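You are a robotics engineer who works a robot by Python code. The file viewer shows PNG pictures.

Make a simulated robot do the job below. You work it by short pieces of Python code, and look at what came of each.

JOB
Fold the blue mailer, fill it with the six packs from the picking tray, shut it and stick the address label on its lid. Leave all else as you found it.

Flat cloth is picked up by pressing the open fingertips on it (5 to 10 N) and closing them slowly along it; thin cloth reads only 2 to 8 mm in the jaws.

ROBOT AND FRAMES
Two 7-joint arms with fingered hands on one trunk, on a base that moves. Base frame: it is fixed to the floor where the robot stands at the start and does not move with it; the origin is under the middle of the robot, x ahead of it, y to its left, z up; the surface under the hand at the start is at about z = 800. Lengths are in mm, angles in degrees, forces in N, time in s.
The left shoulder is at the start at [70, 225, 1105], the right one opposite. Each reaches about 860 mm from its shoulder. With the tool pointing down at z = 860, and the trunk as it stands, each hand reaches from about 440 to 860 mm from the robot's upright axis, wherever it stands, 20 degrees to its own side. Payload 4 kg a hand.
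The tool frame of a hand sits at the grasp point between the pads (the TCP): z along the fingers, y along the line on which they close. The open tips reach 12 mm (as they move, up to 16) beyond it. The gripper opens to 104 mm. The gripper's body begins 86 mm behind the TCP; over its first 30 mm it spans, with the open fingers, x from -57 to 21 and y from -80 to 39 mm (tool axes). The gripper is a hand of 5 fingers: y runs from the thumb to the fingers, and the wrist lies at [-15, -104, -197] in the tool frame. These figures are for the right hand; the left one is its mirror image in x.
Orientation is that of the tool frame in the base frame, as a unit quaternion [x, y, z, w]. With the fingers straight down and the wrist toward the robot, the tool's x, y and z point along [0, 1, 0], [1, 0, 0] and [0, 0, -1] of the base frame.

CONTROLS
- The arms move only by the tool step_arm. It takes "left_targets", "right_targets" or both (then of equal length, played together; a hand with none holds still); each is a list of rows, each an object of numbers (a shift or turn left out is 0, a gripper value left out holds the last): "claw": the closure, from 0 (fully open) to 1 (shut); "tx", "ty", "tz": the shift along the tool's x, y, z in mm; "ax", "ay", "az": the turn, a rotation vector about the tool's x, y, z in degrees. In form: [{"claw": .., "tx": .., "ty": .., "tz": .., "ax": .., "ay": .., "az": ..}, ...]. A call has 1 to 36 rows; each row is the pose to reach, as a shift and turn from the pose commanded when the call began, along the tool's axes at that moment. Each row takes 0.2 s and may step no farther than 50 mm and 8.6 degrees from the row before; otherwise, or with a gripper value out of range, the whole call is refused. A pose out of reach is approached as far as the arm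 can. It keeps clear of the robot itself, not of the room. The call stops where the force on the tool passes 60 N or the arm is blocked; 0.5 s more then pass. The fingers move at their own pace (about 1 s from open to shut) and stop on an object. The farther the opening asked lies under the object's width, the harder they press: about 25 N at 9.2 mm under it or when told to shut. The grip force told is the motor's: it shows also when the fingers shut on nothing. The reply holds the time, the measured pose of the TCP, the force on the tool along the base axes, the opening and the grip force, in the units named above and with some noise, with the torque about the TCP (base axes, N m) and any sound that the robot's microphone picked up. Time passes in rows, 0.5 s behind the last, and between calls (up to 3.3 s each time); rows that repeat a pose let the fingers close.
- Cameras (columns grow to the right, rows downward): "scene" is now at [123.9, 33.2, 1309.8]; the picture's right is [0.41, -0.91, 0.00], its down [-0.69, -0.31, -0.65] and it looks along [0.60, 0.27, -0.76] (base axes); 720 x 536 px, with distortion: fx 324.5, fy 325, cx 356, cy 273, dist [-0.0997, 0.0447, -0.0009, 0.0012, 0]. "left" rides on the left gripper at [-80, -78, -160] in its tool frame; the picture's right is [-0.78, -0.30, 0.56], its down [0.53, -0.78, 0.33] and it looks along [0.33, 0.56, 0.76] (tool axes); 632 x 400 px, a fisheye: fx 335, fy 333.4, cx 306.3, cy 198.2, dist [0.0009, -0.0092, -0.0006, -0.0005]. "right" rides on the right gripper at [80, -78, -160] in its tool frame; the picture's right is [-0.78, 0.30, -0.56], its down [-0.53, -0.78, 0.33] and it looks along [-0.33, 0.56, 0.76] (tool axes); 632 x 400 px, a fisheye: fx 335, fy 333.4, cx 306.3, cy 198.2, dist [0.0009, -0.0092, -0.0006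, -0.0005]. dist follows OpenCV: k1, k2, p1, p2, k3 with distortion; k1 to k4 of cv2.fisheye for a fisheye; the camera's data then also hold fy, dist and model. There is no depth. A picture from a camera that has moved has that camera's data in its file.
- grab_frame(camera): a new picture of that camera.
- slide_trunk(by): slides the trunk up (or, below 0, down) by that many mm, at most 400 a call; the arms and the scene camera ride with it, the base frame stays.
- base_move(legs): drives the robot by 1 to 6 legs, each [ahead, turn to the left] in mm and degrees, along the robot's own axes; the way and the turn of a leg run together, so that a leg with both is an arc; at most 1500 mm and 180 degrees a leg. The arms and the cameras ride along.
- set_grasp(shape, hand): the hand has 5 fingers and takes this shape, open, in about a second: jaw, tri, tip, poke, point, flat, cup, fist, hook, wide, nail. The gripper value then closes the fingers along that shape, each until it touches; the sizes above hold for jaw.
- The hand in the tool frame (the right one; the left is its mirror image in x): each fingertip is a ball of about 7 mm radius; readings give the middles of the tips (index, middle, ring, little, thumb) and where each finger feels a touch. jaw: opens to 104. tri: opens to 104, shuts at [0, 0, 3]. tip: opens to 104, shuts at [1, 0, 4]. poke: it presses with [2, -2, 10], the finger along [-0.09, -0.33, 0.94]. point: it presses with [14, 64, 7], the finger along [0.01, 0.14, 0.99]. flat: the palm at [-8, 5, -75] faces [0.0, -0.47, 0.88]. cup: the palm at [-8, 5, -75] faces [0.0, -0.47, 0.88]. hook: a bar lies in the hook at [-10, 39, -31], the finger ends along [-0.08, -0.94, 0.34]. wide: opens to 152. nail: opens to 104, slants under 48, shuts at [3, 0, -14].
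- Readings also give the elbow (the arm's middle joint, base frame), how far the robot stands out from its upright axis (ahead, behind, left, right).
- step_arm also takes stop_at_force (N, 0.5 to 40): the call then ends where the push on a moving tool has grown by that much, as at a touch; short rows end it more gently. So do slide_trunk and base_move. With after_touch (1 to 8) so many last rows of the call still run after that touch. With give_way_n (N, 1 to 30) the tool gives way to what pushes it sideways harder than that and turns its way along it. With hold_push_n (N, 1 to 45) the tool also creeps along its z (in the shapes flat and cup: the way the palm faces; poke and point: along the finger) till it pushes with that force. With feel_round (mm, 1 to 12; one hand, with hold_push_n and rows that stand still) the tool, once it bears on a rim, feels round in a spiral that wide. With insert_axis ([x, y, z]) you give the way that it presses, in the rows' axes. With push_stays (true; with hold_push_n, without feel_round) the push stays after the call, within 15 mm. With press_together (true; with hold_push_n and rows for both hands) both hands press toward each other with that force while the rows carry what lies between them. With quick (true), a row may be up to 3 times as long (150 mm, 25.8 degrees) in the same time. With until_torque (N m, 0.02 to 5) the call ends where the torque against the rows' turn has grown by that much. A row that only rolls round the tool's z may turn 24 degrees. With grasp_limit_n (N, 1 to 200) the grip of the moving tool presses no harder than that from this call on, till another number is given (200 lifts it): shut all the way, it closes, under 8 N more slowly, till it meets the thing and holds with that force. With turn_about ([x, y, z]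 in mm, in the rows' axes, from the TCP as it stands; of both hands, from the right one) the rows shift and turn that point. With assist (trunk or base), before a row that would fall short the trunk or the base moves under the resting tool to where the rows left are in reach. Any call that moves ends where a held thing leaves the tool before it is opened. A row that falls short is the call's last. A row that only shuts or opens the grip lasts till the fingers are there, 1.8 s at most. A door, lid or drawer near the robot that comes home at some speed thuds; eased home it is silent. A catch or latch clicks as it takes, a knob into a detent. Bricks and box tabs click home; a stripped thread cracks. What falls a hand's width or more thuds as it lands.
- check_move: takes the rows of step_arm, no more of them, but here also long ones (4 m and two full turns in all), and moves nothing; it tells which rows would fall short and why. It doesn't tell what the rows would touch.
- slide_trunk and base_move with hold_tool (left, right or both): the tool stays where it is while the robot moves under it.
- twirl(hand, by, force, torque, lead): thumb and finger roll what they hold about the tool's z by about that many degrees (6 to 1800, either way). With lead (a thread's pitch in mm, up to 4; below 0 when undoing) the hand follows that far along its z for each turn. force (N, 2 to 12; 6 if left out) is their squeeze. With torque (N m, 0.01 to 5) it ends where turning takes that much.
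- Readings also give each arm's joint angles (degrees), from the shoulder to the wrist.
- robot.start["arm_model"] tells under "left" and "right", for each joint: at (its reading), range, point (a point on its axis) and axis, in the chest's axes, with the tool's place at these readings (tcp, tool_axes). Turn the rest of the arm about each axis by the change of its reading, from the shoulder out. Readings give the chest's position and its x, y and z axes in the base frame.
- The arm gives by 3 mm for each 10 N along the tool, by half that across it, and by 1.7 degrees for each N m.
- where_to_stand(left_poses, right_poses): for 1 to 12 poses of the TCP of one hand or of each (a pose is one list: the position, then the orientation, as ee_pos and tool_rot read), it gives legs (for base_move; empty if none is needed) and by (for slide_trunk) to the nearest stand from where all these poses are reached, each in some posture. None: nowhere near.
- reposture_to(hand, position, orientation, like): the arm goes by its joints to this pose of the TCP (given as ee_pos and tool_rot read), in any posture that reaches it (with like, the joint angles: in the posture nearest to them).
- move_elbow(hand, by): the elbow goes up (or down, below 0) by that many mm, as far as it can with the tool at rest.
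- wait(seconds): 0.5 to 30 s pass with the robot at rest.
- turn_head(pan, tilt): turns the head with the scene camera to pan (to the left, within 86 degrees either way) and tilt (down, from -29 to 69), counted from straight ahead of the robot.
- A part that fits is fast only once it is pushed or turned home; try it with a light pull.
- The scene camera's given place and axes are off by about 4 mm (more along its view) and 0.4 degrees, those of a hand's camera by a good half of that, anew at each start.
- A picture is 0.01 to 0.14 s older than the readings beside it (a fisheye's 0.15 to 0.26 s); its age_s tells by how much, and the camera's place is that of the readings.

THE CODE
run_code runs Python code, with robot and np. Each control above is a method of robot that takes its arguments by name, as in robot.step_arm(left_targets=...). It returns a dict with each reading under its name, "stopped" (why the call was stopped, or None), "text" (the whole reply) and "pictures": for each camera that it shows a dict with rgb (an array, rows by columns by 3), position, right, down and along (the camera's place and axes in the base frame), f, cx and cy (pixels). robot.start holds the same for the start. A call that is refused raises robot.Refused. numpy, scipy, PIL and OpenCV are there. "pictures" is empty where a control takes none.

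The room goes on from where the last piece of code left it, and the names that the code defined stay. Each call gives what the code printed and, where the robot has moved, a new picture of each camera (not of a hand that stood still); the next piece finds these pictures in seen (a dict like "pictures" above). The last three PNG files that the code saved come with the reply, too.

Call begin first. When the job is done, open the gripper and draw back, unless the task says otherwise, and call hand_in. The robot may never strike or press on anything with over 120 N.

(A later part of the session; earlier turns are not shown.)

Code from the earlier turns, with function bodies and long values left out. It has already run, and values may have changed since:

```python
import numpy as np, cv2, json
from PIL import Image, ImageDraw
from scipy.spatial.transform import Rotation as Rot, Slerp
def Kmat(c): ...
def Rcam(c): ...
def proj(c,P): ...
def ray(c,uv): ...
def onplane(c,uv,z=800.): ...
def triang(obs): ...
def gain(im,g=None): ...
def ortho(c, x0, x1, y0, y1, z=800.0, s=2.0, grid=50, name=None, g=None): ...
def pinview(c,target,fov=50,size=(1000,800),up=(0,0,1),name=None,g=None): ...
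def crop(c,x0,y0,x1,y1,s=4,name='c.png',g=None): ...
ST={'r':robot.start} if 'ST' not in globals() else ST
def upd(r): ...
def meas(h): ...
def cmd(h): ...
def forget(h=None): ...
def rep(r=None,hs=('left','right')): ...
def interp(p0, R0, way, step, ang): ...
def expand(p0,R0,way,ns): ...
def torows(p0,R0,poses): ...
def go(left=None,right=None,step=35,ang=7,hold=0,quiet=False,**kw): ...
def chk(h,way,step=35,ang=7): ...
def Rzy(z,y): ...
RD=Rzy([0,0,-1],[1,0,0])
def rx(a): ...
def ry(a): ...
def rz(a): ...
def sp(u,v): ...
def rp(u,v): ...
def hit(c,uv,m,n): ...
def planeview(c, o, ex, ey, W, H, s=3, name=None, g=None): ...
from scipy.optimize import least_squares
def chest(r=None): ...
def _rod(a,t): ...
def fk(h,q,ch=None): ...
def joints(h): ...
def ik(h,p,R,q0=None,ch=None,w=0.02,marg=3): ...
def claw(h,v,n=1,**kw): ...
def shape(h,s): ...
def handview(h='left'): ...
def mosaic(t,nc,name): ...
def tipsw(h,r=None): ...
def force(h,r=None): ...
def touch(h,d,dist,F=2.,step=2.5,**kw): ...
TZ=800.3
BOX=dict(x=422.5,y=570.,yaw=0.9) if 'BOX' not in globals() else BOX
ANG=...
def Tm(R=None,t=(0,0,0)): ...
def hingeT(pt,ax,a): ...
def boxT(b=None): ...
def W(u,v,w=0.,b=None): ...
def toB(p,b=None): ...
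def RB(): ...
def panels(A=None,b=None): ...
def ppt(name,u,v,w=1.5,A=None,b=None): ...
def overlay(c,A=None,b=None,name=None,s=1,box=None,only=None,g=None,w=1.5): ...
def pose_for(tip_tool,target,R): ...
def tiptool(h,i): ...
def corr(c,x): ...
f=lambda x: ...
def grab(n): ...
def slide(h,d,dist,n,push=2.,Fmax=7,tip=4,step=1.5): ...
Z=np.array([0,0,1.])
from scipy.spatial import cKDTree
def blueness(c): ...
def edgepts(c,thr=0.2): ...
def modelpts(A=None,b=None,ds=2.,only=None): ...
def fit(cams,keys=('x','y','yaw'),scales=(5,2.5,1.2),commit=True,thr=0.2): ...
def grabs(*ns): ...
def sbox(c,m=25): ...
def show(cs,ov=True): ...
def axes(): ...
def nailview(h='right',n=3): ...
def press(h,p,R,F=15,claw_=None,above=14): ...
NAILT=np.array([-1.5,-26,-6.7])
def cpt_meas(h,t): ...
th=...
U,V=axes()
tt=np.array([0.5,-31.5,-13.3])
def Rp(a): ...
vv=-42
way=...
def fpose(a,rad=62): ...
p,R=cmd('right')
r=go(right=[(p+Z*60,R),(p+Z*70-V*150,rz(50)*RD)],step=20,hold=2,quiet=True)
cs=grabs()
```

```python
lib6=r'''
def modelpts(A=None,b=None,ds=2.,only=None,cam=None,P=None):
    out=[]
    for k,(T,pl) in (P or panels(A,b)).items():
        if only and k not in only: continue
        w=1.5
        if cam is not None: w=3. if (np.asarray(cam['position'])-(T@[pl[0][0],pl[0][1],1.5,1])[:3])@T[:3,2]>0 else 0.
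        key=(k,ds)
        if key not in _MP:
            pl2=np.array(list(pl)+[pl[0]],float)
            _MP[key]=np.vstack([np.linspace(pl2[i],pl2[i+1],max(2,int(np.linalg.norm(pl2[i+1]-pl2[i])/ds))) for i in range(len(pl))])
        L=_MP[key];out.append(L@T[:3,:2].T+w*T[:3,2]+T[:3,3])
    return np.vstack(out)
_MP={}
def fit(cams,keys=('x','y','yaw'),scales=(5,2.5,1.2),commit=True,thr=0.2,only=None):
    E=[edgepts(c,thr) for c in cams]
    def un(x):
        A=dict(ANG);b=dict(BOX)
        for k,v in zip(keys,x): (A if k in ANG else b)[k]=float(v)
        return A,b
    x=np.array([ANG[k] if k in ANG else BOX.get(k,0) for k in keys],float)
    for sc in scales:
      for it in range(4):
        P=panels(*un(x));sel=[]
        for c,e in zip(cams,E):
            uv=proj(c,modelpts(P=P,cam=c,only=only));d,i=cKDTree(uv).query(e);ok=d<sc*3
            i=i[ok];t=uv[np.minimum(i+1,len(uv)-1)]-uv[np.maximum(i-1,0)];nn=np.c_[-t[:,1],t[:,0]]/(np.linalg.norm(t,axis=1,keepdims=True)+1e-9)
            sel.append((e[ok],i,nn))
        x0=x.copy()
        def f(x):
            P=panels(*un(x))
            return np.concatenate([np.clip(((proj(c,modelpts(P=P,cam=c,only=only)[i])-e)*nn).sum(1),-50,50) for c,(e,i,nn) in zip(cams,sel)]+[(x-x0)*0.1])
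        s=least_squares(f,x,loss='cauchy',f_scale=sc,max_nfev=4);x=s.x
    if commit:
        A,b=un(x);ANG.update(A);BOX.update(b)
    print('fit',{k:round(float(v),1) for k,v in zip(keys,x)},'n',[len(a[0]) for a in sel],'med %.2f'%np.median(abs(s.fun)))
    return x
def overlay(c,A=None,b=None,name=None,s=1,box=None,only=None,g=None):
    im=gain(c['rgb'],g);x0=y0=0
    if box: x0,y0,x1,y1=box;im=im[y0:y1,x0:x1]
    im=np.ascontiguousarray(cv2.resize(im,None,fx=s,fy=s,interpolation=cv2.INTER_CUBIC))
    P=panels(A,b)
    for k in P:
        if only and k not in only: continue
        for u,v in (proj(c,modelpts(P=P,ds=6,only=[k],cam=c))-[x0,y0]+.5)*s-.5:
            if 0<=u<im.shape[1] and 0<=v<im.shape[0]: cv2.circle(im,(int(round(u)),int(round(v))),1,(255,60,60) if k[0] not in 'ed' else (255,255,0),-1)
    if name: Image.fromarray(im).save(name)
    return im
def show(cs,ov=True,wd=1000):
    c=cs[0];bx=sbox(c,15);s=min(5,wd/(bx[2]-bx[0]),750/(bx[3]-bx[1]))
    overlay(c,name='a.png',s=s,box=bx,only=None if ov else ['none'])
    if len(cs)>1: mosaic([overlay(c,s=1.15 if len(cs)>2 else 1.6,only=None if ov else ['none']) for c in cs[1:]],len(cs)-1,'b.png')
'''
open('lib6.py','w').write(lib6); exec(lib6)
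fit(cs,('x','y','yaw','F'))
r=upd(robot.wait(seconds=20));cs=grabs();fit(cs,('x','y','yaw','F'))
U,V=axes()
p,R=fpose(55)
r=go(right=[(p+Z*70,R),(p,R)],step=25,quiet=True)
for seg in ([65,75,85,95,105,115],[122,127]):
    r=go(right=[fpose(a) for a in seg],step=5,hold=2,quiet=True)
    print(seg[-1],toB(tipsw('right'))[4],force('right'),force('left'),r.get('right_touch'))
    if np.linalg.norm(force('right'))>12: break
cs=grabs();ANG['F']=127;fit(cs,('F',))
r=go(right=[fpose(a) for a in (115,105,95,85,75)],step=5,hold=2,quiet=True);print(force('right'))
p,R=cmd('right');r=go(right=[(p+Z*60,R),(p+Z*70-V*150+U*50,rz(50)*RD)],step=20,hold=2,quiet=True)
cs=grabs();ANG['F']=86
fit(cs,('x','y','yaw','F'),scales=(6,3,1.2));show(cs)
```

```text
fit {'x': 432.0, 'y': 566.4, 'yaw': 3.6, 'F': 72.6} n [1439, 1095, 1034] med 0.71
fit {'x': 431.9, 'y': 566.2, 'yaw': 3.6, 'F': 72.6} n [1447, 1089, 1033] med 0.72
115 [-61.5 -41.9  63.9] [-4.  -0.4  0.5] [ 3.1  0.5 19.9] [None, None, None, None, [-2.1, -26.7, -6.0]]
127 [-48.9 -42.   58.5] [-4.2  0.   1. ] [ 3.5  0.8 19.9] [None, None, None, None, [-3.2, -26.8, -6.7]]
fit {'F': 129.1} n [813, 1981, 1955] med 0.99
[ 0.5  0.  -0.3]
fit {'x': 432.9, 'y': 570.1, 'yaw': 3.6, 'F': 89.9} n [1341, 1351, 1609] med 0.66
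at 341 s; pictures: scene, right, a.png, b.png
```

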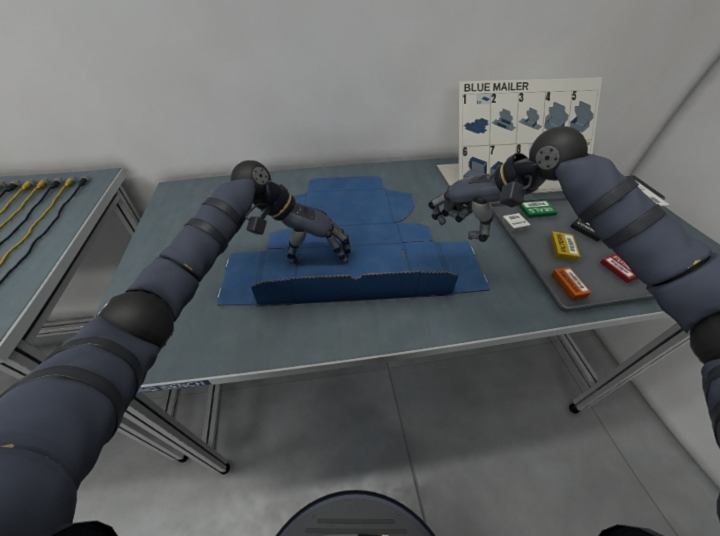

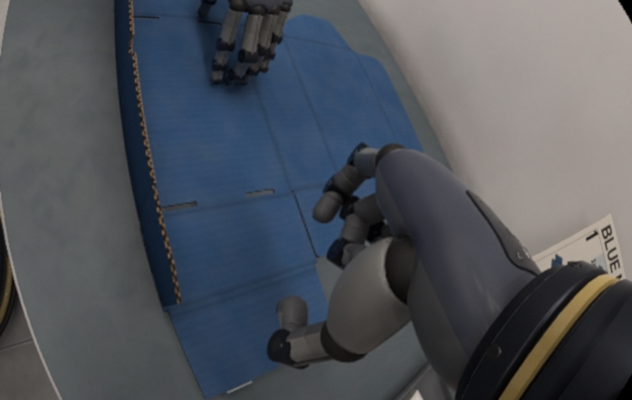

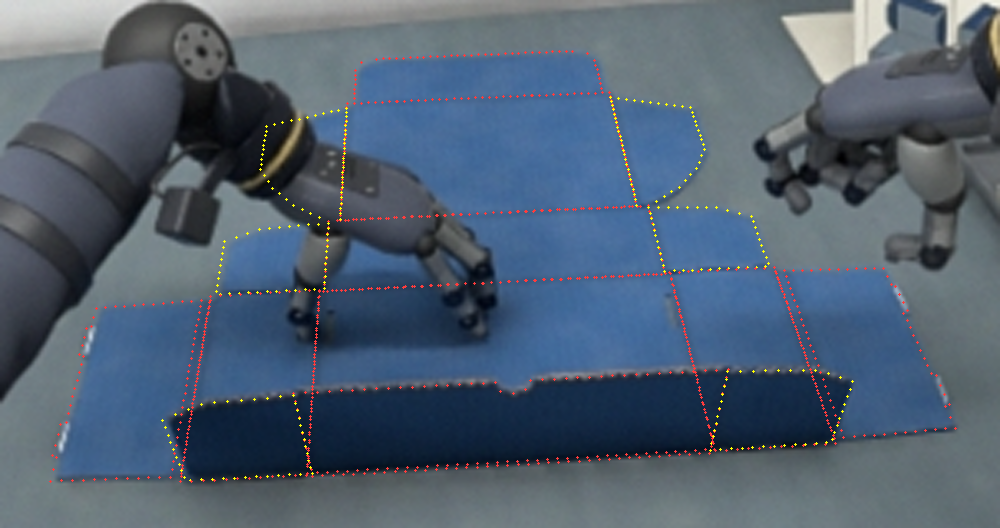

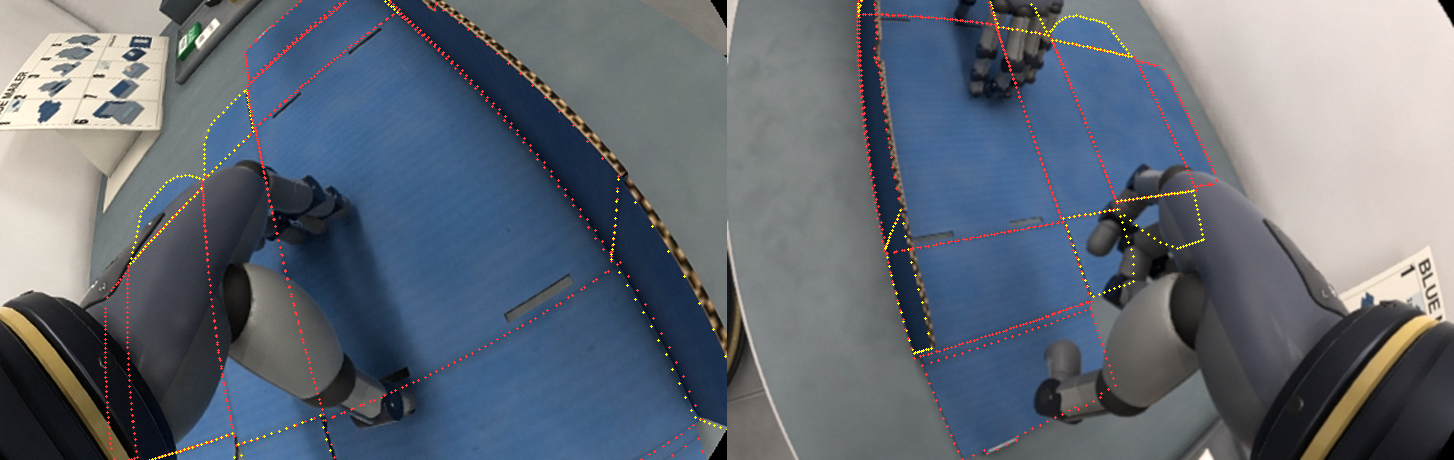

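```python
lib7=r'''
from matplotlib.path import Path as MPath
'''
lib7=r'''
MCP=np.array([[12,30,-77],[-6,34,-77],[-23,30,-81],[-40,22,-85.]]);CMC=np.array([6,-26,-97.])
def _curl(x): return [[x,31,-30],[x,4,-31],[x,-5,-50]]
CURL=[_curl(-9),[[-25,28,-36],[-25,2,-38],[-25,-7,-55]],[[-38,22,-46],[-38,0,-47],[-37,-8,-62]]]
HS={}
HS['jaw']={0:[[[8,46,-36],[7,53,-9],[6,58,3]],[[-9,63,-40],[-10,65,-12],[-11,59,4]],[[-26,60,-43],[-27,63,-16],[-28,60,0]],[[-42,48,-54],[-43,54,-32],[-43,57,-19]],[[2,-40,-50],[1,-53,-17],[0,-59,2]]],
 .5:[[[8,38,-34],[7,39,-7],[6,33,4]],[[-9,54,-37],[-10,46,-9],[-11,33,4]],[[-25,48,-41],[-26,43,-14],[-27,34,0]],[[-41,36,-50],[-42,37,-26],[-42,35,-12]],[[2,-38,-48],[1,-41,-16],[0,-33,3]]],
 1:[[[8,22,-31],[7,13,-7],[6,7,4]],[[-9,38,-30],[-10,22,-6],[-11,7,4]],[[-25,32,-36],[-26,19,-12],[-27,8,0]],[[-41,22,-48],[-42,15,-25],[-42,10,-12]],[[2,-26,-47],[1,-17,-16],[0,-8,3]]]}
HS['wide']={0:[[[8,66,-49],[7,79,-29],[6,82,-15]],[[-9,75,-58],[-10,84,-30],[-11,85,-13]],[[-26,70,-60],[-27,81,-33],[-28,84,-17]],[[-43,56,-68],[-45,72,-50],[-46,78,-37]],[[2,-41,-51],[1,-63,-28],[0,-83,-15]]],.32:HS['jaw'][0],.66:HS['jaw'][.5],1:HS['jaw'][1]}
HS['nail']={0:[[[4,46,-35],[2,54,-11],[0,58,2]]]+CURL+[HS['jaw'][0][4]],.3:[[[4,48,-40],[2,49,-13],[0,43,4]]]+CURL+[[[2,-42,-52],[1,-49,-20],[0,-44,3]]],
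 .55:[[[4,55,-42],[2,47,-20],[1,31,-14]]]+CURL+[[[2,-48,-54],[1,-53,-23],[1,-31,-14]]],1:[[[4,38,-32],[2,20,-12],[3,5,-14]]]+CURL+[[[2,-42,-50],[1,-27,-20],[2,-6,-15]]]}
HS['tip']={0:HS['nail'][0],.3:HS['nail'][.3],1:[[[4,25,-31],[2,15,-9],[0,7,4]]]+CURL+[HS['jaw'][1][4]]}
HS['tri']={k:v[:2]+CURL[1:]+v[4:] for k,v in HS['jaw'].items()}
HS['point']={0:[[[13,42,-32],[13,51,-8],[13,59,3]]]+CURL+[[[12,-18,-48],[16,8,-24],[18,32,-27]]]}
HS['poke']={0:[[[7,14,-31],[5,6,-10],[3,0,4]]]+CURL+[[[6,-45,-50],[6,-21,-24],[6,-3,-40]]]}
HS['flat']={0:[[[12,62,-48],[11,81,-31],[11,93,-21]],[[-8,73,-48],[-10,93,-29],[-11,106,-19]],[[-27,66,-52],[-30,85,-34],[-32,97,-24]],[[-47,50,-60],[-51,66,-45],[-54,76,-36]],[[28,5,-72],[36,33,-55],[40,56,-47]]]}
HS['hook']={0:[[[10,58,-42],[9,50,-20],[8,33,-17]],[[-8,63,-42],[-9,52,-16],[-10,36,-10]],[[-26,58,-46],[-28,48,-22],[-29,32,-17]],[[-44,42,-54],[-46,36,-34],[-47,21,-30]],[[30,2,-70],[42,28,-52],[50,49,-43]]]}
HS['fist']={0:[_curl(6)]+CURL+[[[12,-27,-46],[16,-5,-20],[20,18,-19]]]}
def chains(shape,cl):
    ks=sorted(HS[shape]);A=np.array([HS[shape][k] for k in ks],float)
    if len(ks)==1: return A[0]
    i=min(max(np.searchsorted(ks,cl),1),len(ks)-1);t=np.clip((cl-ks[i-1])/(ks[i]-ks[i-1]),0,1)
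    return A[i-1]*(1-t)+A[i]*t
FN=['idx','mid','rng','lit','thb']
def spheres(h,shape,cl=0):
    S=[];N=[]
    def cap(a,b,r0,r1,n,st=6):
        a=np.asarray(a,float);b=np.asarray(b,float);m=max(2,int(np.linalg.norm(b-a)/st)+1)
        for t in np.linspace(0,1,m): S.append(np.r_[a+(b-a)*t,r0+(r1-r0)*t]);N.append(n)
    C=chains(shape,cl)
    for i in range(4):
        cap(MCP[i],C[i][0],9,8,FN[i]+'1');cap(C[i][0],C[i][1],8,7.5,FN[i]+'2');cap(C[i][1],C[i][2],7.5,7.3,FN[i]+'3')
        cap(MCP[i]+[0,-4,-4],[-15+(MCP[i][0]+14)*.5,-48,-120],12,17,'palm',10)
    mid=(CMC+C[4][0])/2
    cap(CMC,mid,12,15,'thb1');cap(mid,C[4][0],15,10,'thb1');cap(C[4][0],C[4][1],9,8.5,'thb2');cap(C[4][1],C[4][2],8.5,7.7,'thb3')
    cap([-15,-58,-136],[-15,-104,-197],34,44,'wrist',15);cap([80,-84,-168],[80,-86,-172],24,24,'cam');cap([20,-95,-185],[75,-86,-172],12,10,'cam',15)
    S=np.array(S)
    if h=='left':S[:,0]*=-1
    return S,np.array(N)
def worldS(h,p,R,shape,cl=0,q=None,ch=None):
    S,N=spheres(h,shape,cl);S=np.c_[np.asarray(p)+R.apply(S[:,:3]),S[:,3]]
    if q is not None:
        pts=fk(h,q,ch)[2]
        A=[np.r_[pts[3]+(pts[5]-pts[3])*t,50-10*t] for t in np.linspace(0,1,10)];B=[np.r_[pts[1]+(pts[3]-pts[1])*t,62-10*t] for t in np.linspace(0,1,8)]
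        S=np.vstack([S,A,B]);N=np.r_[N,['fore']*10,['upper']*8]
    return S,N
def polydist(L,pl):
    pl=np.array(pl,float);a=pl;b=np.roll(pl,-1,0);P=L[:,None,:2]
    ab=b-a;t=np.clip(((P-a)*ab).sum(2)/(ab*ab).sum(1),0,1);d=np.linalg.norm(P-(a+t[...,None]*ab),axis=2).min(1)
    c=((a[:,1]>P[...,1])!=(b[:,1]>P[...,1]))&(P[...,0]<(b[:,0]-a[:,0])*(P[...,1]-a[:,1])/(b[:,1]-a[:,1]+1e-12)+a[:,0])
    d[c.sum(1)%2==1]=0
    return np.hypot(d,np.maximum(abs(L[:,2]-1.5)-1.5,0))
def clear(S,N,A=None,b=None,lim=8,other=None,skip=()):
    out={}
    for k,(T,pl) in panels(A,b).items():
        if k in skip: continue
        L=(S[:,:3]-T[:3,3])@T[:3,:3];d=polydist(L,pl)-S[:,3]
        for n in np.unique(N[d<lim]): out[k+':'+n]=int(round(d[N==n].min()))
    on=S[:,0]+S[:,3]>302-0.133*S[:,1];d=np.where(on,S[:,2]-S[:,3]-TZ,99)
    for n in np.unique(N[d<lim]): out['table:'+n]=int(round(d[N==n].min()))
    if other is not None:
        S2,N2=other;D=np.linalg.norm(S[:,None,:3]-S2[None,:,:3],axis=2)-S[:,None,3]-S2[None,:,3]
        i,j=np.unravel_index(D.argmin(),D.shape)
        if D[i,j]<40: out['OTHER:'+N[i]+'-'+N2[j]]=int(D[i,j])
    return ' '.join('%s=%d'%kv for kv in out.items())
def chestat(x,y,hd,z=1113.): return np.array([x,y,z]),rz(hd).as_matrix()
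def plan(h,poses,shape,ch=None,q0=None,other=None,lim=6,b=None):
    # poses: (p,R,claw,A)
    q=joints(h) if q0 is None else q0
    for w in poses:
        q,e=ik(h,w[0],w[1],q0=q,ch=ch);S,N=worldS(h,w[0],w[1],shape,w[2] if len(w)>2 and w[2] is not None else 0,q,ch)
        print(np.round(w[0]).astype(int).tolist(),np.round(q).astype(int).tolist(),'ERR %.0f'%e if e>1 else '',clear(S,N,w[3] if len(w)>3 else None,b=(w[4] if len(w)>4 else b),lim=lim,other=other))
    return q
def draw3(sets,A=None,b=None,name='c.png',s=1.0,ctr=None):
    ims=[];ctr=np.array([60,0,110.]) if ctr is None else np.array(ctr,float)
    for ex,ey in (([0,-1,0],[0,0,-1]),([1,0,0],[0,0,-1]),([0,-1,0],[-1,0,0])):
        E=np.array([ex,ey],float);Wd,H=(640,440) if ex[1] and ey[2] else ((520,440) if ey[2] else (640,440))
        im=np.full((H,Wd,3),255,np.uint8);f=lambda P:((toB(P,b)-ctr)@E.T*s+[Wd/2,H/2]).round().astype(np.int32)
        for k,(T,pl) in panels(A,b).items():
            cv2.polylines(im,[f(np.array([(T@[u,v,1.5,1])[:3] for u,v in pl]))],True,(0,80,220),1)
        for (S,N),col in zip(sets,[(220,0,0),(0,150,0),(150,0,150),(200,120,0)]):
            for c,rr in zip(f(S[:,:3]),S[:,3]): cv2.circle(im,tuple(int(a) for a in c),int(rr*s),col,1)
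        ims.append(im)
    Image.fromarray(np.hstack(ims)).save(name)
'''
open('lib7.py','w').write(lib7); exec(lib7)
ch=chestat(-110,545,15)
B2=dict(x=372,y=570,yaw=5.)
# flat right hand, fingers pointing to the left under the right dust flap
FT=np.array([-11,106,-19.])
def Rflat(yaw,slope,roll=0): return rz(yaw)*ry(slope)*rx(roll)*ry(-28)*RD
poses=[]
for a in (5,20,40,60,80,100,125):
    A=dict(B=a,F=90);R=Rflat(B2['yaw']+np.interp(a,[0,60,125],[75,85,95]),np.interp(a,[0,40],[12,10]))
    tip=ppt('dR',245,-145,-9,A,B2);poses.append((pose_for(FT,tip,R),R,0,A))
q=plan('right',poses,'flat',ch=ch,b=B2)
R=rz(B2['yaw'])*rx(-20)*RD
pl_=[(W(-82,30,62,B2),R,.7,dict(F=90)),(W(-82,30,162,B2),rz(5)*ry(12)*rx(-20)*RD,.7,dict(F=90))]
plan('left',pl_,'jaw',ch=ch,b=B2)
draw3([worldS('right',*poses[0][:2],'flat'),worldS('right',*poses[-1][:2],'flat'),worldS('left',*pl_[0][:2],'jaw',.7)],A=poses[-1][3],b=B2,s=.7)
```

```text
[603, 353, 758] [55, 37, -33, 32, 101, -80, -92]  dR:idx2=-8 dR:idx3=-5 dR:lit3=1 dR:mid1=0 dR:mid2=-8 dR:mid3=-5 dR:rng2=-8 dR:rng3=-6 table:idx2=2 table:idx3=-4 table:lit3=6 table:mid2=4 table:mid3=-2 table:rng3=0
[600, 352, 799] [56, 39, -33, 36, 102, -84, -88]  dR:idx2=-6 dR:idx3=-7 dR:mid1=1 dR:mid2=-8 dR:mid3=-5 dR:rng2=-5 dR:rng3=-2
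[581, 350, 849] [55, 44, -31, 48, 105, -87, -82]  dR:idx2=0 dR:idx3=-6 dR:mid1=0 dR:mid2=-8 dR:mid3=-5 dR:rng2=-1 dR:rng3=5
[545, 346, 888] [52, 50, -29, 61, 109, -89, -75]  dR:idx2=3 dR:idx3=0 dR:mid1=-3 dR:mid2=-8 dR:mid3=-3
[498, 341, 911] [45, 57, -26, 75, 114, -89, -71]  dR:idx2=4 dR:idx3=2 dR:mid1=-3 dR:mid2=-5 dR:mid3=-1
[446, 335, 915] [35, 65, -22, 86, 120, -86, -70]  dR:idx2=1 dR:idx3=1 dR:mid1=3 dR:mid2=2 dR:mid3=2
[385, 330, 892] [18, 75, -17, 98, 129, -79, -77]  dR:idx2=-7 dR:idx3=-6 dR:mid2=5 dR:mid3=2
[288, 593, 862] [13, -9, -37, 130, -2, -104, 34]  
[288, 593, 962] [58, 9, -50, 123, 50, -112, 81]
at 341 s; pictures: c.png
```

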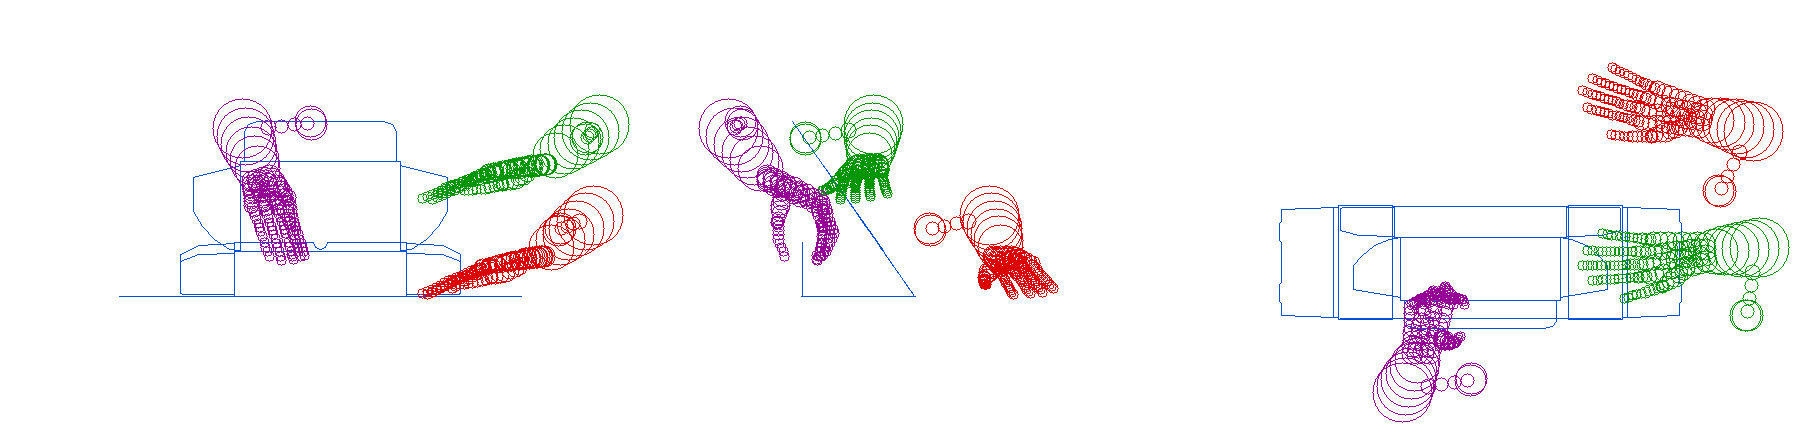

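```python
forget('left');p,R=meas('left')
r=go(left=[(p+Z*30,R),(p+Z*130+V*40,R)],quiet=True)
r=go(left=[(np.array([400,740,980.]),rz(-40)*RD)],right=[(np.array([420,330,980.]),rz(40)*RD)],quiet=True)
r=upd(robot.base_move(legs=[[0,-20],[65,0],[0,36]]));forget();rep();print(r['robot x, y, heading'],r['chest position'])
r=upd(robot.turn_head(pan=-12,tilt=52))
cs=grabs();fit(cs,('x','y','yaw','F'));show(cs)
```

```text
t=351.1 stopped=None
  left p=[394.5 865.4 970.9] F=[ 0.7 -0.3 -0.9] w=104.2 g=0.1
  right p=[526.4 478.8 979.4] F=[0.1 0.4 0.4] w=48.2 g=0.0
[-114.9, 551.6, 15.3] [-111.6, 548.5, 1113.2]
fit {'x': 433.5, 'y': 568.6, 'yaw': 3.5, 'F': 90.4} n [1415, 1634, 1263] med 0.69
at 352 s; pictures: scene, right, left, a.png, b.png
```

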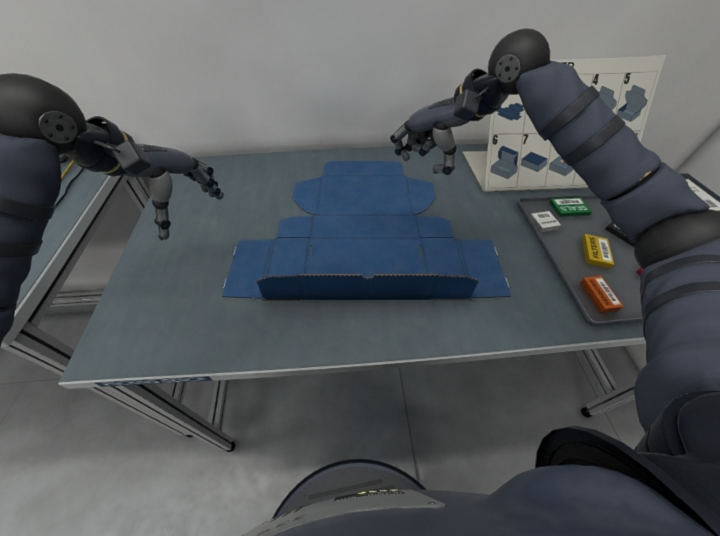

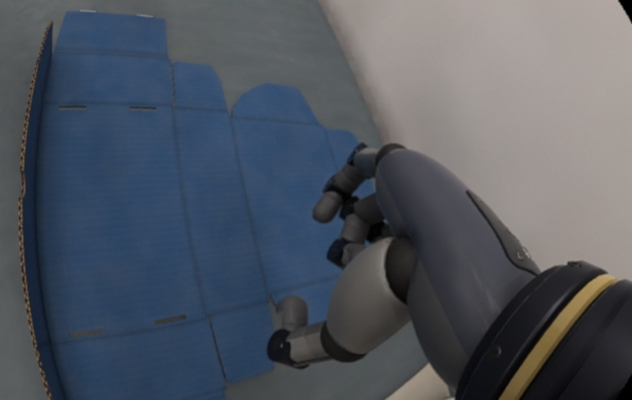

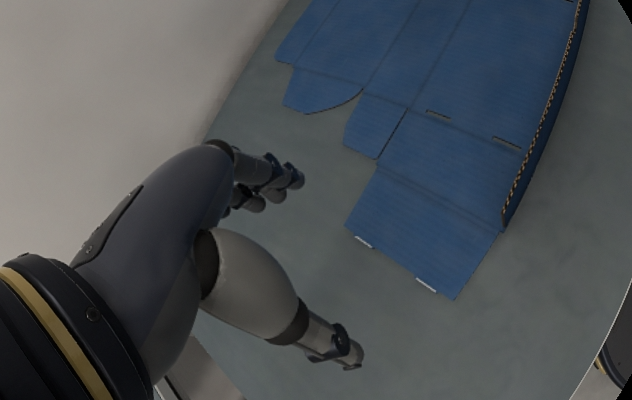

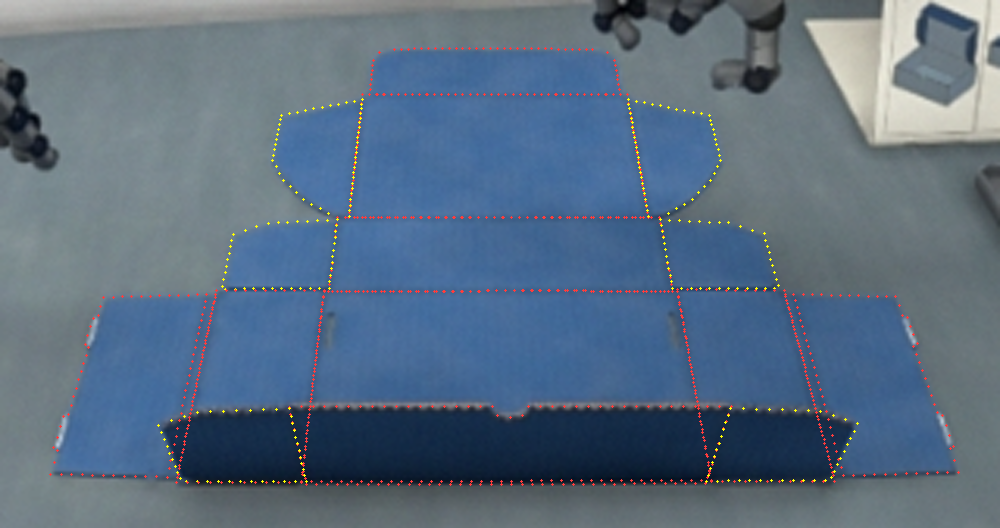

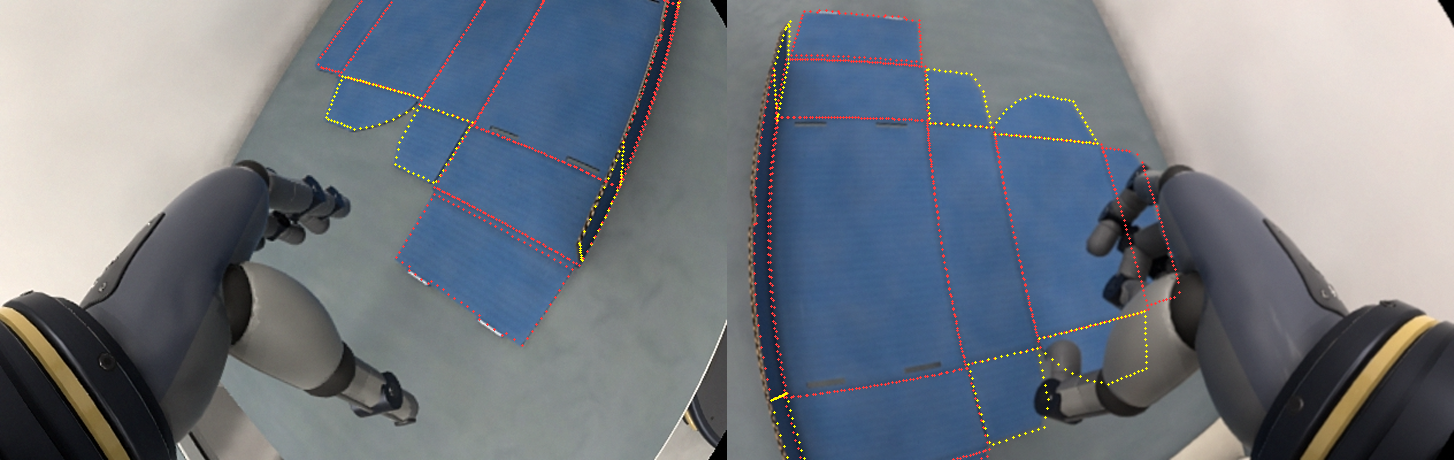

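```python
U,V=axes()
Rg=RB()*rx(-25)*RD
pg=W(-81.5,-5,50)
plan('left',[(pg+Z*70,Rg,.5),(pg,Rg,.5),(pg+Z*60-U*60,Rg,1)],'jaw')
B2=dict(BOX);B2['x']-=60*U[0];B2['y']-=60*U[1]
Rr0=Rflat(B2['yaw']+75,4)
plan('right',[(pose_for(FT,W(245,-215,80,B2),Rr0),Rr0),(pose_for(FT,W(245,-215,26,B2),Rr0),Rr0),(pose_for(FT,W(245,-140,26,B2),Rr0),Rr0)],'flat',b=B2,lim=25)
r=go(left=[(pg+Z*80,Rg,.5)],right=[(np.array([540,330,930.]),rz(70)*ry(-15)*RD,0)],quiet=True)
shape('right','flat')
r=go(left=[(pg,Rg,.5)],step=15,hold=2);print(toB(tipsw('left')))
r=claw('left',1,n=4,grasp_limit_n=18);rep();print(toB(tipsw('left')))
```

```text
[352, 559, 920] [44, 3, -49, 116, 25, -97, 63]  
[352, 559, 850] [36, 7, -53, 114, 20, -87, 62]  
[293, 555, 910] [38, 4, -53, 128, 21, -103, 68]  
[603, 280, 820] [61, 42, -26, 20, 103, -91, -98]  
[603, 280, 766] [63, 38, -27, 7, 102, -88, -109] ERR 8 table:idx2=19 table:idx3=15 table:lit3=22 table:mid2=22 table:mid3=19 table:rng2=24 table:rng3=20 table:thb1=23 table:thb2=21 table:thb3=21
[598, 355, 766] [50, 38, -25, 33, 105, -80, -93]  dR:idx2=16 dR:idx3=12 dR:lit3=19 dR:mid2=19 dR:mid3=16 dR:rng2=21 dR:rng3=17 table:idx2=19 table:idx3=15 table:lit3=22 table:mid2=22 table:mid3=19 table:rng2=24 table:rng3=20 table:thb1=23 table:thb2=21 table:thb3=21
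t=357.7 stopped=None
  left p=[352.5 556.9 850.2] F=[-0.8 -0.3 -0.4] w=51.2 g=0.0
  | left_mean force: [-0.08, 0.12, -0.15]
  | right_mean force: [0.15, 0.18, 0.24]
  | left joints allow a turn about the tool's z of: [230.0, -100.0]
[[ -48.1  -13.8   49. ]
 [ -48.5    1.8   42.1]
 [ -47.8   16.9   37.3]
 [ -45.8   37.3   42.6]
 [-114.9   -8.4   46.8]]
t=360.5 stopped=None
  left p=[352.6 556.6 850.3] F=[-0.3 -0.6  0.1] w=0.0 g=17.8
  right p=[540.  329.1 929.1] F=[-0.1  0.3  0.4] w=95.7 g=0.1
  | left_mean force: [0.14, 0.01, 0.1]
  | left_touch: [[-6.1, -0.2, 4.0], [11.2, -0.1, 3.6], [27.7, 0.2, 0.1], [42.1, -0.1, -12.8], [-0.8, -3.5, 2.4]]
  | right_mean force: [-0.01, 0.05, 0.04]
  | left joints allow a turn about the tool's z of: [230.0, -100.0]
[[-77.  -14.2  49.5]
 [-75.7   1.5  42.5]
 [-76.3  18.   38.3]
 [-77.4  37.3  42.2]
 [-88.8  -8.1  47.2]]
at 361 s; pictures: scene, right, left
```

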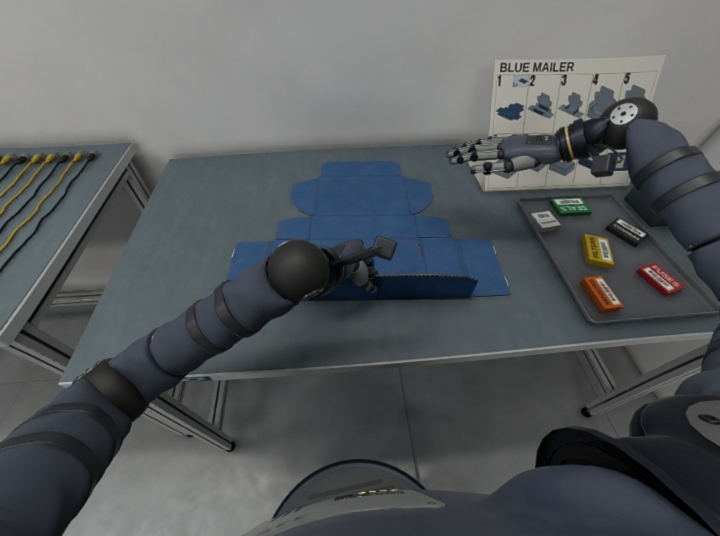

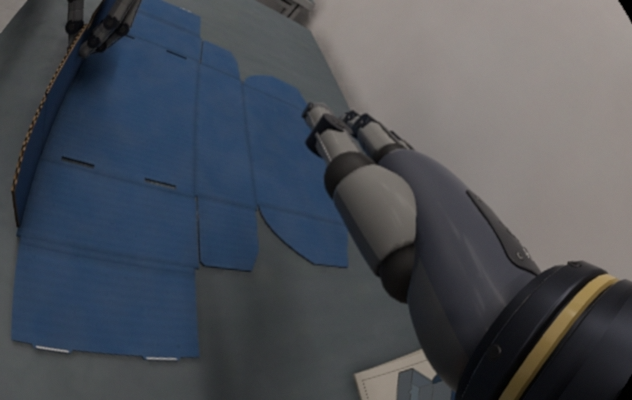

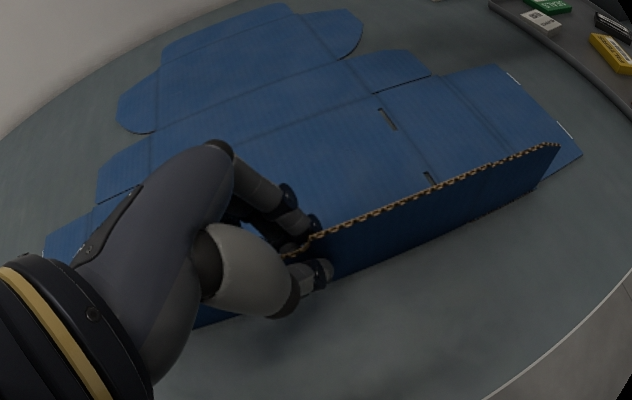

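```python
HZ=3.0
Rg2=Rot.from_rotvec(np.radians(4)*V)*Rg
r=go(left=[(pg+Z*15,Rg),(pg+Z*80-U*75+V*15,Rg2)],step=8,hold=4)
print(r['left_ft_torque'])
BOX0=dict(BOX)
BOX.update(x=BOX['x']-77*U[0]+15*V[0],y=BOX['y']-77*U[1]+15*V[1],dz=68,pitch=9)
cs=grabs();fit(cs,('x','y','yaw','dz','pitch','roll','B','F'),scales=(10,5,2.5,1.2));show(cs)
print([ppt('dR',u,-181,0)-[0,0,TZ] for u in (228,288)],ppt('T',386,0,0)[2]-TZ)
```

```text
t=364.4 stopped=None
  left p=[275.5 567.  928.4] F=[ 0.3 -0.1 -1.4] w=0.0 g=17.9
  | left_mean force: [-0.2, -0.19, -0.42]
  | left_touch: [[-4.0, 0.9, 4.3], [10.7, -0.3, 3.0], [26.5, -2.7, 0.4], -, [0.8, -1.8, 2.9]]
  | right_mean force: [0.3, -0.17, -0.19]
  | left joints allow a turn about the tool's z of: [250.0, -80.0]
[-0.01, -0.01, -0.04]
fit {'x': 346.4, 'y': 585.0, 'yaw': 7.6, 'dz': 61.3, 'pitch': 13.1, 'roll': -0.2, 'B': 4.6, 'F': 85.3} n [1104, 2108, 951] med 0.83
[array([593. , 435.2,  22. ]), array([651.8, 443. ,  13.2])] -1.6793890184383145
at 364 s; pictures: scene, left, a.png, b.png
```

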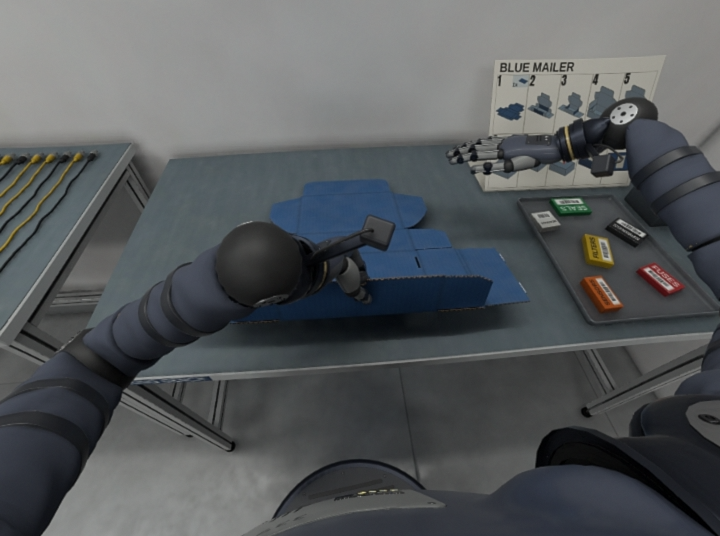

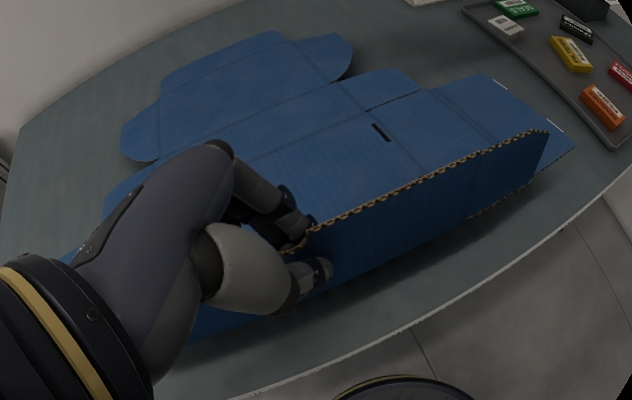

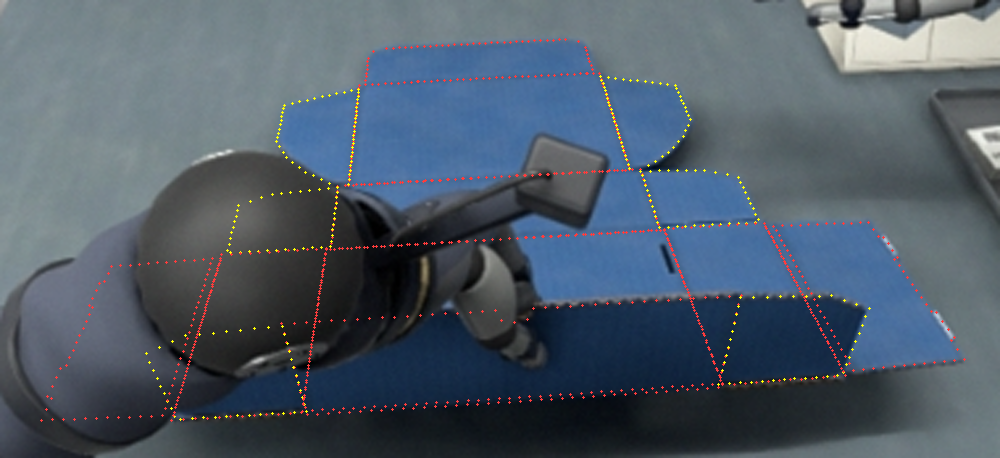

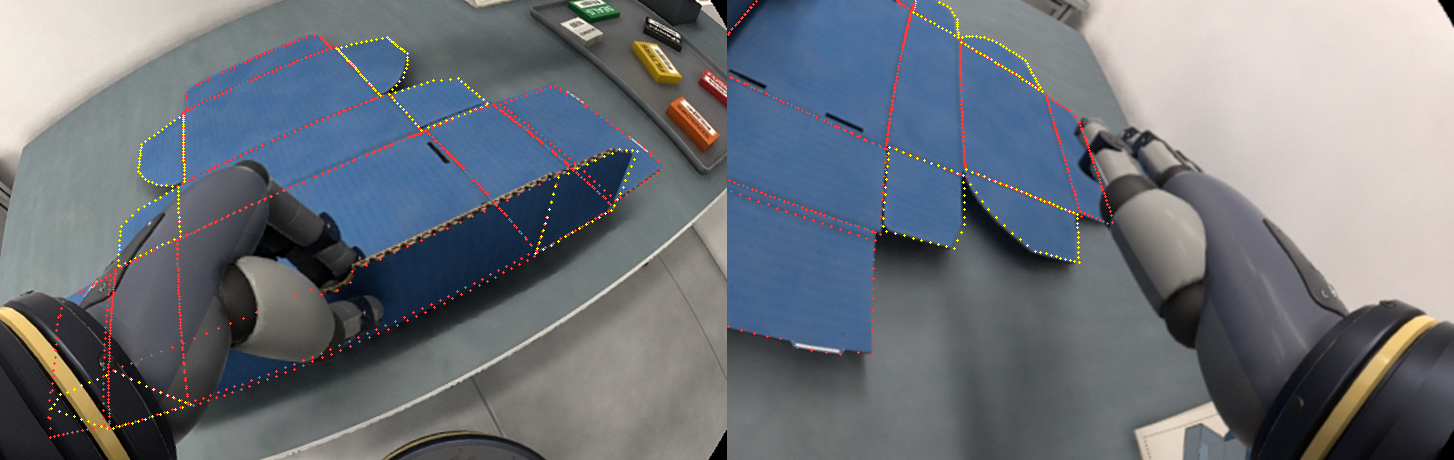

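```python
p,R=cmd('left');print(joints('left'))
Rg3=Rot.from_rotvec(np.radians(-4)*V)*Rg
print(chk('left',[(p+Z*45+U*10,Rg3)]))
r=go(left=[(p+Z*45+U*10,Rg3)],step=8,ang=2,hold=4)
print(r['left_ft_torque'],joints('left'))
BOX.update(dz=100,pitch=17,x=BOX['x']+10);ANG['F']=76
cs=grabs();fit(cs,('x','y','yaw','dz','pitch','roll','B','F','lid'),scales=(10,5,2.5,1.2));show(cs)
print([ppt('dR',u,-181,0)-[0,0,TZ] for u in (228,288)],ppt('T',386,0,0)[2]-TZ)
```

```text
[ 54.4  13.4 -60.  129.9  38.1 -99.6  85. ]
every row is in reach
left fingertips at the last pose, as now bent (base frame): [[293.0, 566.0, 973.0], [292.0, 579.0, 968.0], [290.0, 595.0, 964.0], [287.0, 614.0, 968.0], [280.0, 568.0, 972.0]]
t=366.5 stopped=None
  left p=[287.2 568.4 975.6] F=[-0.3 -0.6 -0.1] w=0.0 g=17.9
  | left_mean force: [-0.02, 0.2, -0.55]
  | left_touch: [[-9.3, 2.1, 3.1], [10.6, 0.1, 2.6], [25.3, -2.1, -0.2], -, [-0.9, -0.8, 4.0]]
  | right_mean force: [0.01, 0.26, 0.1]
  | left joints allow a turn about the tool's z of: [250.0, -80.0]
[-0.01, 0.04, 0.02] [ 62.1  13.4 -60.6 131.9  37.7 -99.7  87.3]
fit {'x': 358.2, 'y': 584.7, 'yaw': 8.3, 'dz': 99.6, 'pitch': 18.5, 'roll': -0.5, 'B': 2.3, 'F': 77.6, 'lid': 2.9} n [1022, 1763, 929] med 0.71
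[array([601.5, 437.2,  37.5]), array([659.2, 445.7,  23.7])] -0.4173895816120421
at 367 s; pictures: scene, left, a.png, b.png
```

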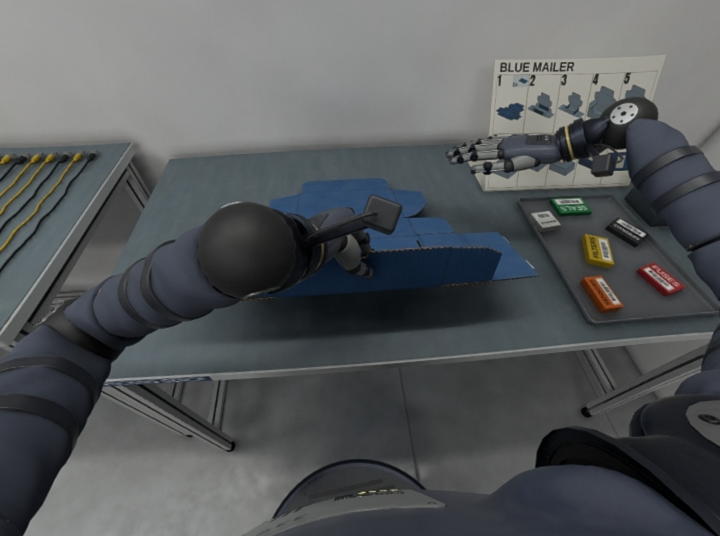

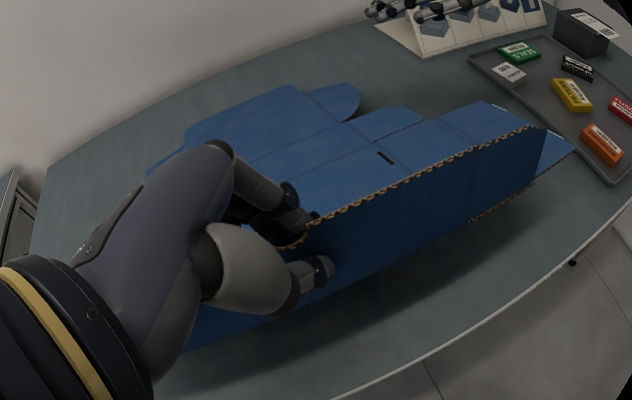

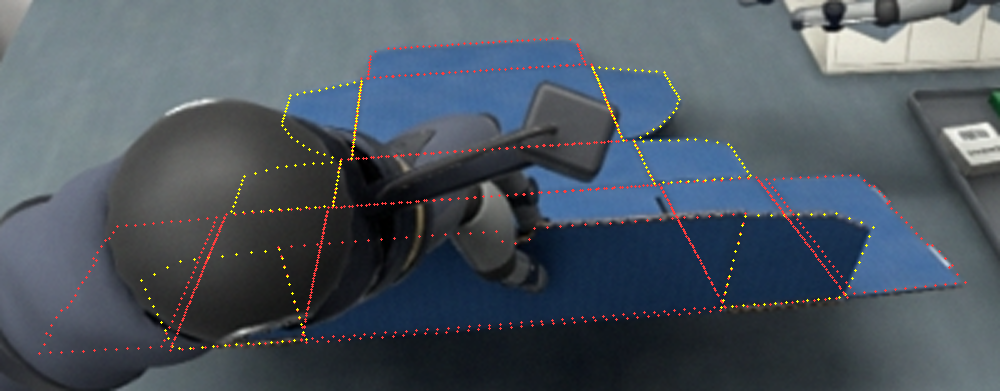

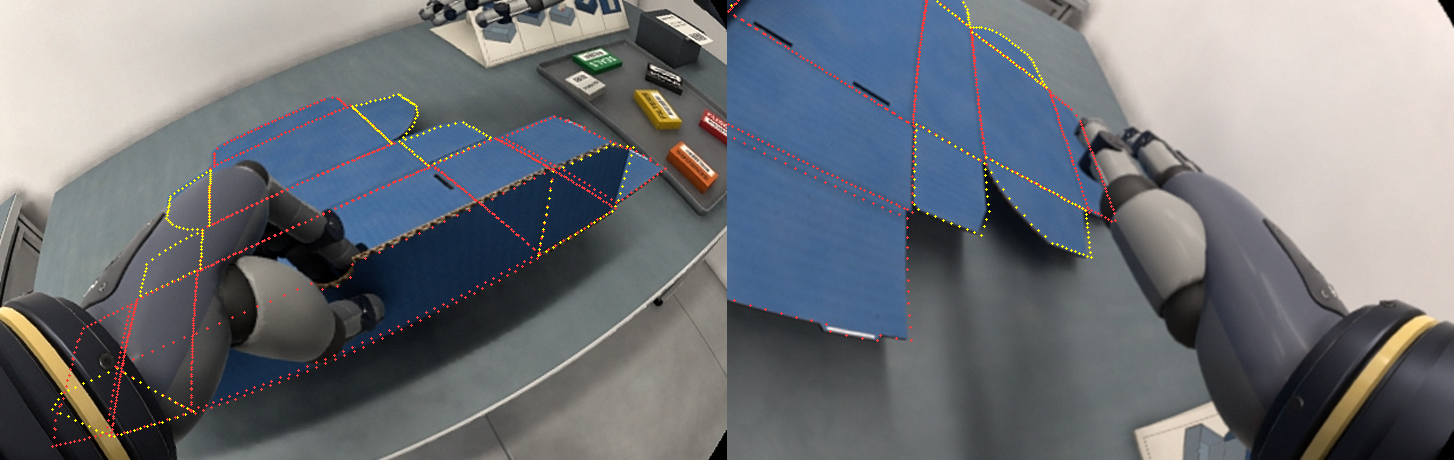

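```python
U,V=axes()
Bf=dict(x=360.,y=585.,yaw=8.)
Rr0=Rflat(8+80,1)
def tipat(u,v,w,R): return (pose_for(FT,W(u,v,w,Bf),R),R)
way=[tipat(243,-205,90,Rr0),tipat(243,-205,14,Rr0),tipat(243,-170,14,Rr0),tipat(243,-135,14,Rr0)]
q=plan('right',way,'flat',lim=14)
S,N=worldS('right',*way[1],'flat',q=q)
for n in ('palm','wrist','cam','fore'):
    i=np.nonzero(N==n)[0];j=i[(S[i,2]-S[i,3]).argmin()];print(n,S[j],S[j,2]-S[j,3]-TZ)
print(chk('right',way))
```

```text
[615, 330, 825] [70, 35, -36, 7, 108, -94, -107] ERR 14 
[615, 330, 749] [63, 33, -34, 7, 108, -88, -113] ERR 28 table:idx1=12 table:idx2=6 table:idx3=3 table:lit2=12 table:lit3=8 table:mid2=10 table:mid3=7 table:rng2=10 table:rng3=7 table:thb1=4 table:thb2=4 table:thb3=4 table:wrist=10
[610, 365, 749] [63, 30, -33, 7, 107, -87, -111] ERR 19 dR:mid2=9 dR:mid3=9 dR:rng2=14 dR:rng3=6 table:idx1=12 table:idx2=6 table:idx3=3 table:lit2=12 table:lit3=8 table:mid2=10 table:mid3=7 table:rng2=10 table:rng3=7 table:thb1=4 table:thb2=4 table:thb3=4 table:wrist=10
[605, 400, 749] [63, 28, -33, 7, 107, -86, -110] ERR 11 iR:fore=9 dR:idx1=11 dR:idx2=11 dR:lit2=3 dR:lit3=0 dR:mid1=1 dR:mid2=1 dR:mid3=7 dR:rng1=1 dR:rng2=-2 dR:rng3=3 table:idx1=12 table:idx2=6 table:idx3=3 table:lit2=12 table:lit3=8 table:mid2=10 table:mid3=7 table:rng2=10 table:rng3=7 table:thb1=4 table:thb2=4 table:thb3=4 table:wrist=10
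palm [613.8 233.2 834.4  17. ] 17.07712198313493
wrist [626.2 216.6 844.1  34. ] 9.793321372753326
cam [530.  182.2 860.8  24. ] 36.501777153552894
fore [598.8 220.2 883.4  40. ] 43.11396332756817
right hand would fall short: row 1, 2, 3, 4 (row 1: the arm is stretched; short by 17.0 mm and 3.0 degrees; the last pose is in reach with the trunk moved by -50.0 mm; with assist the robot looks for a place from which the rows are in reach)
right fingertips at the last pose, as now bent (base frame): [[596.0, 475.0, 814.0], [620.0, 485.0, 814.0], [640.0, 476.0, 814.0], [663.0, 449.0, 815.0], [567.0, 430.0, 816.0]]
at 367 s; pictures: scene
```

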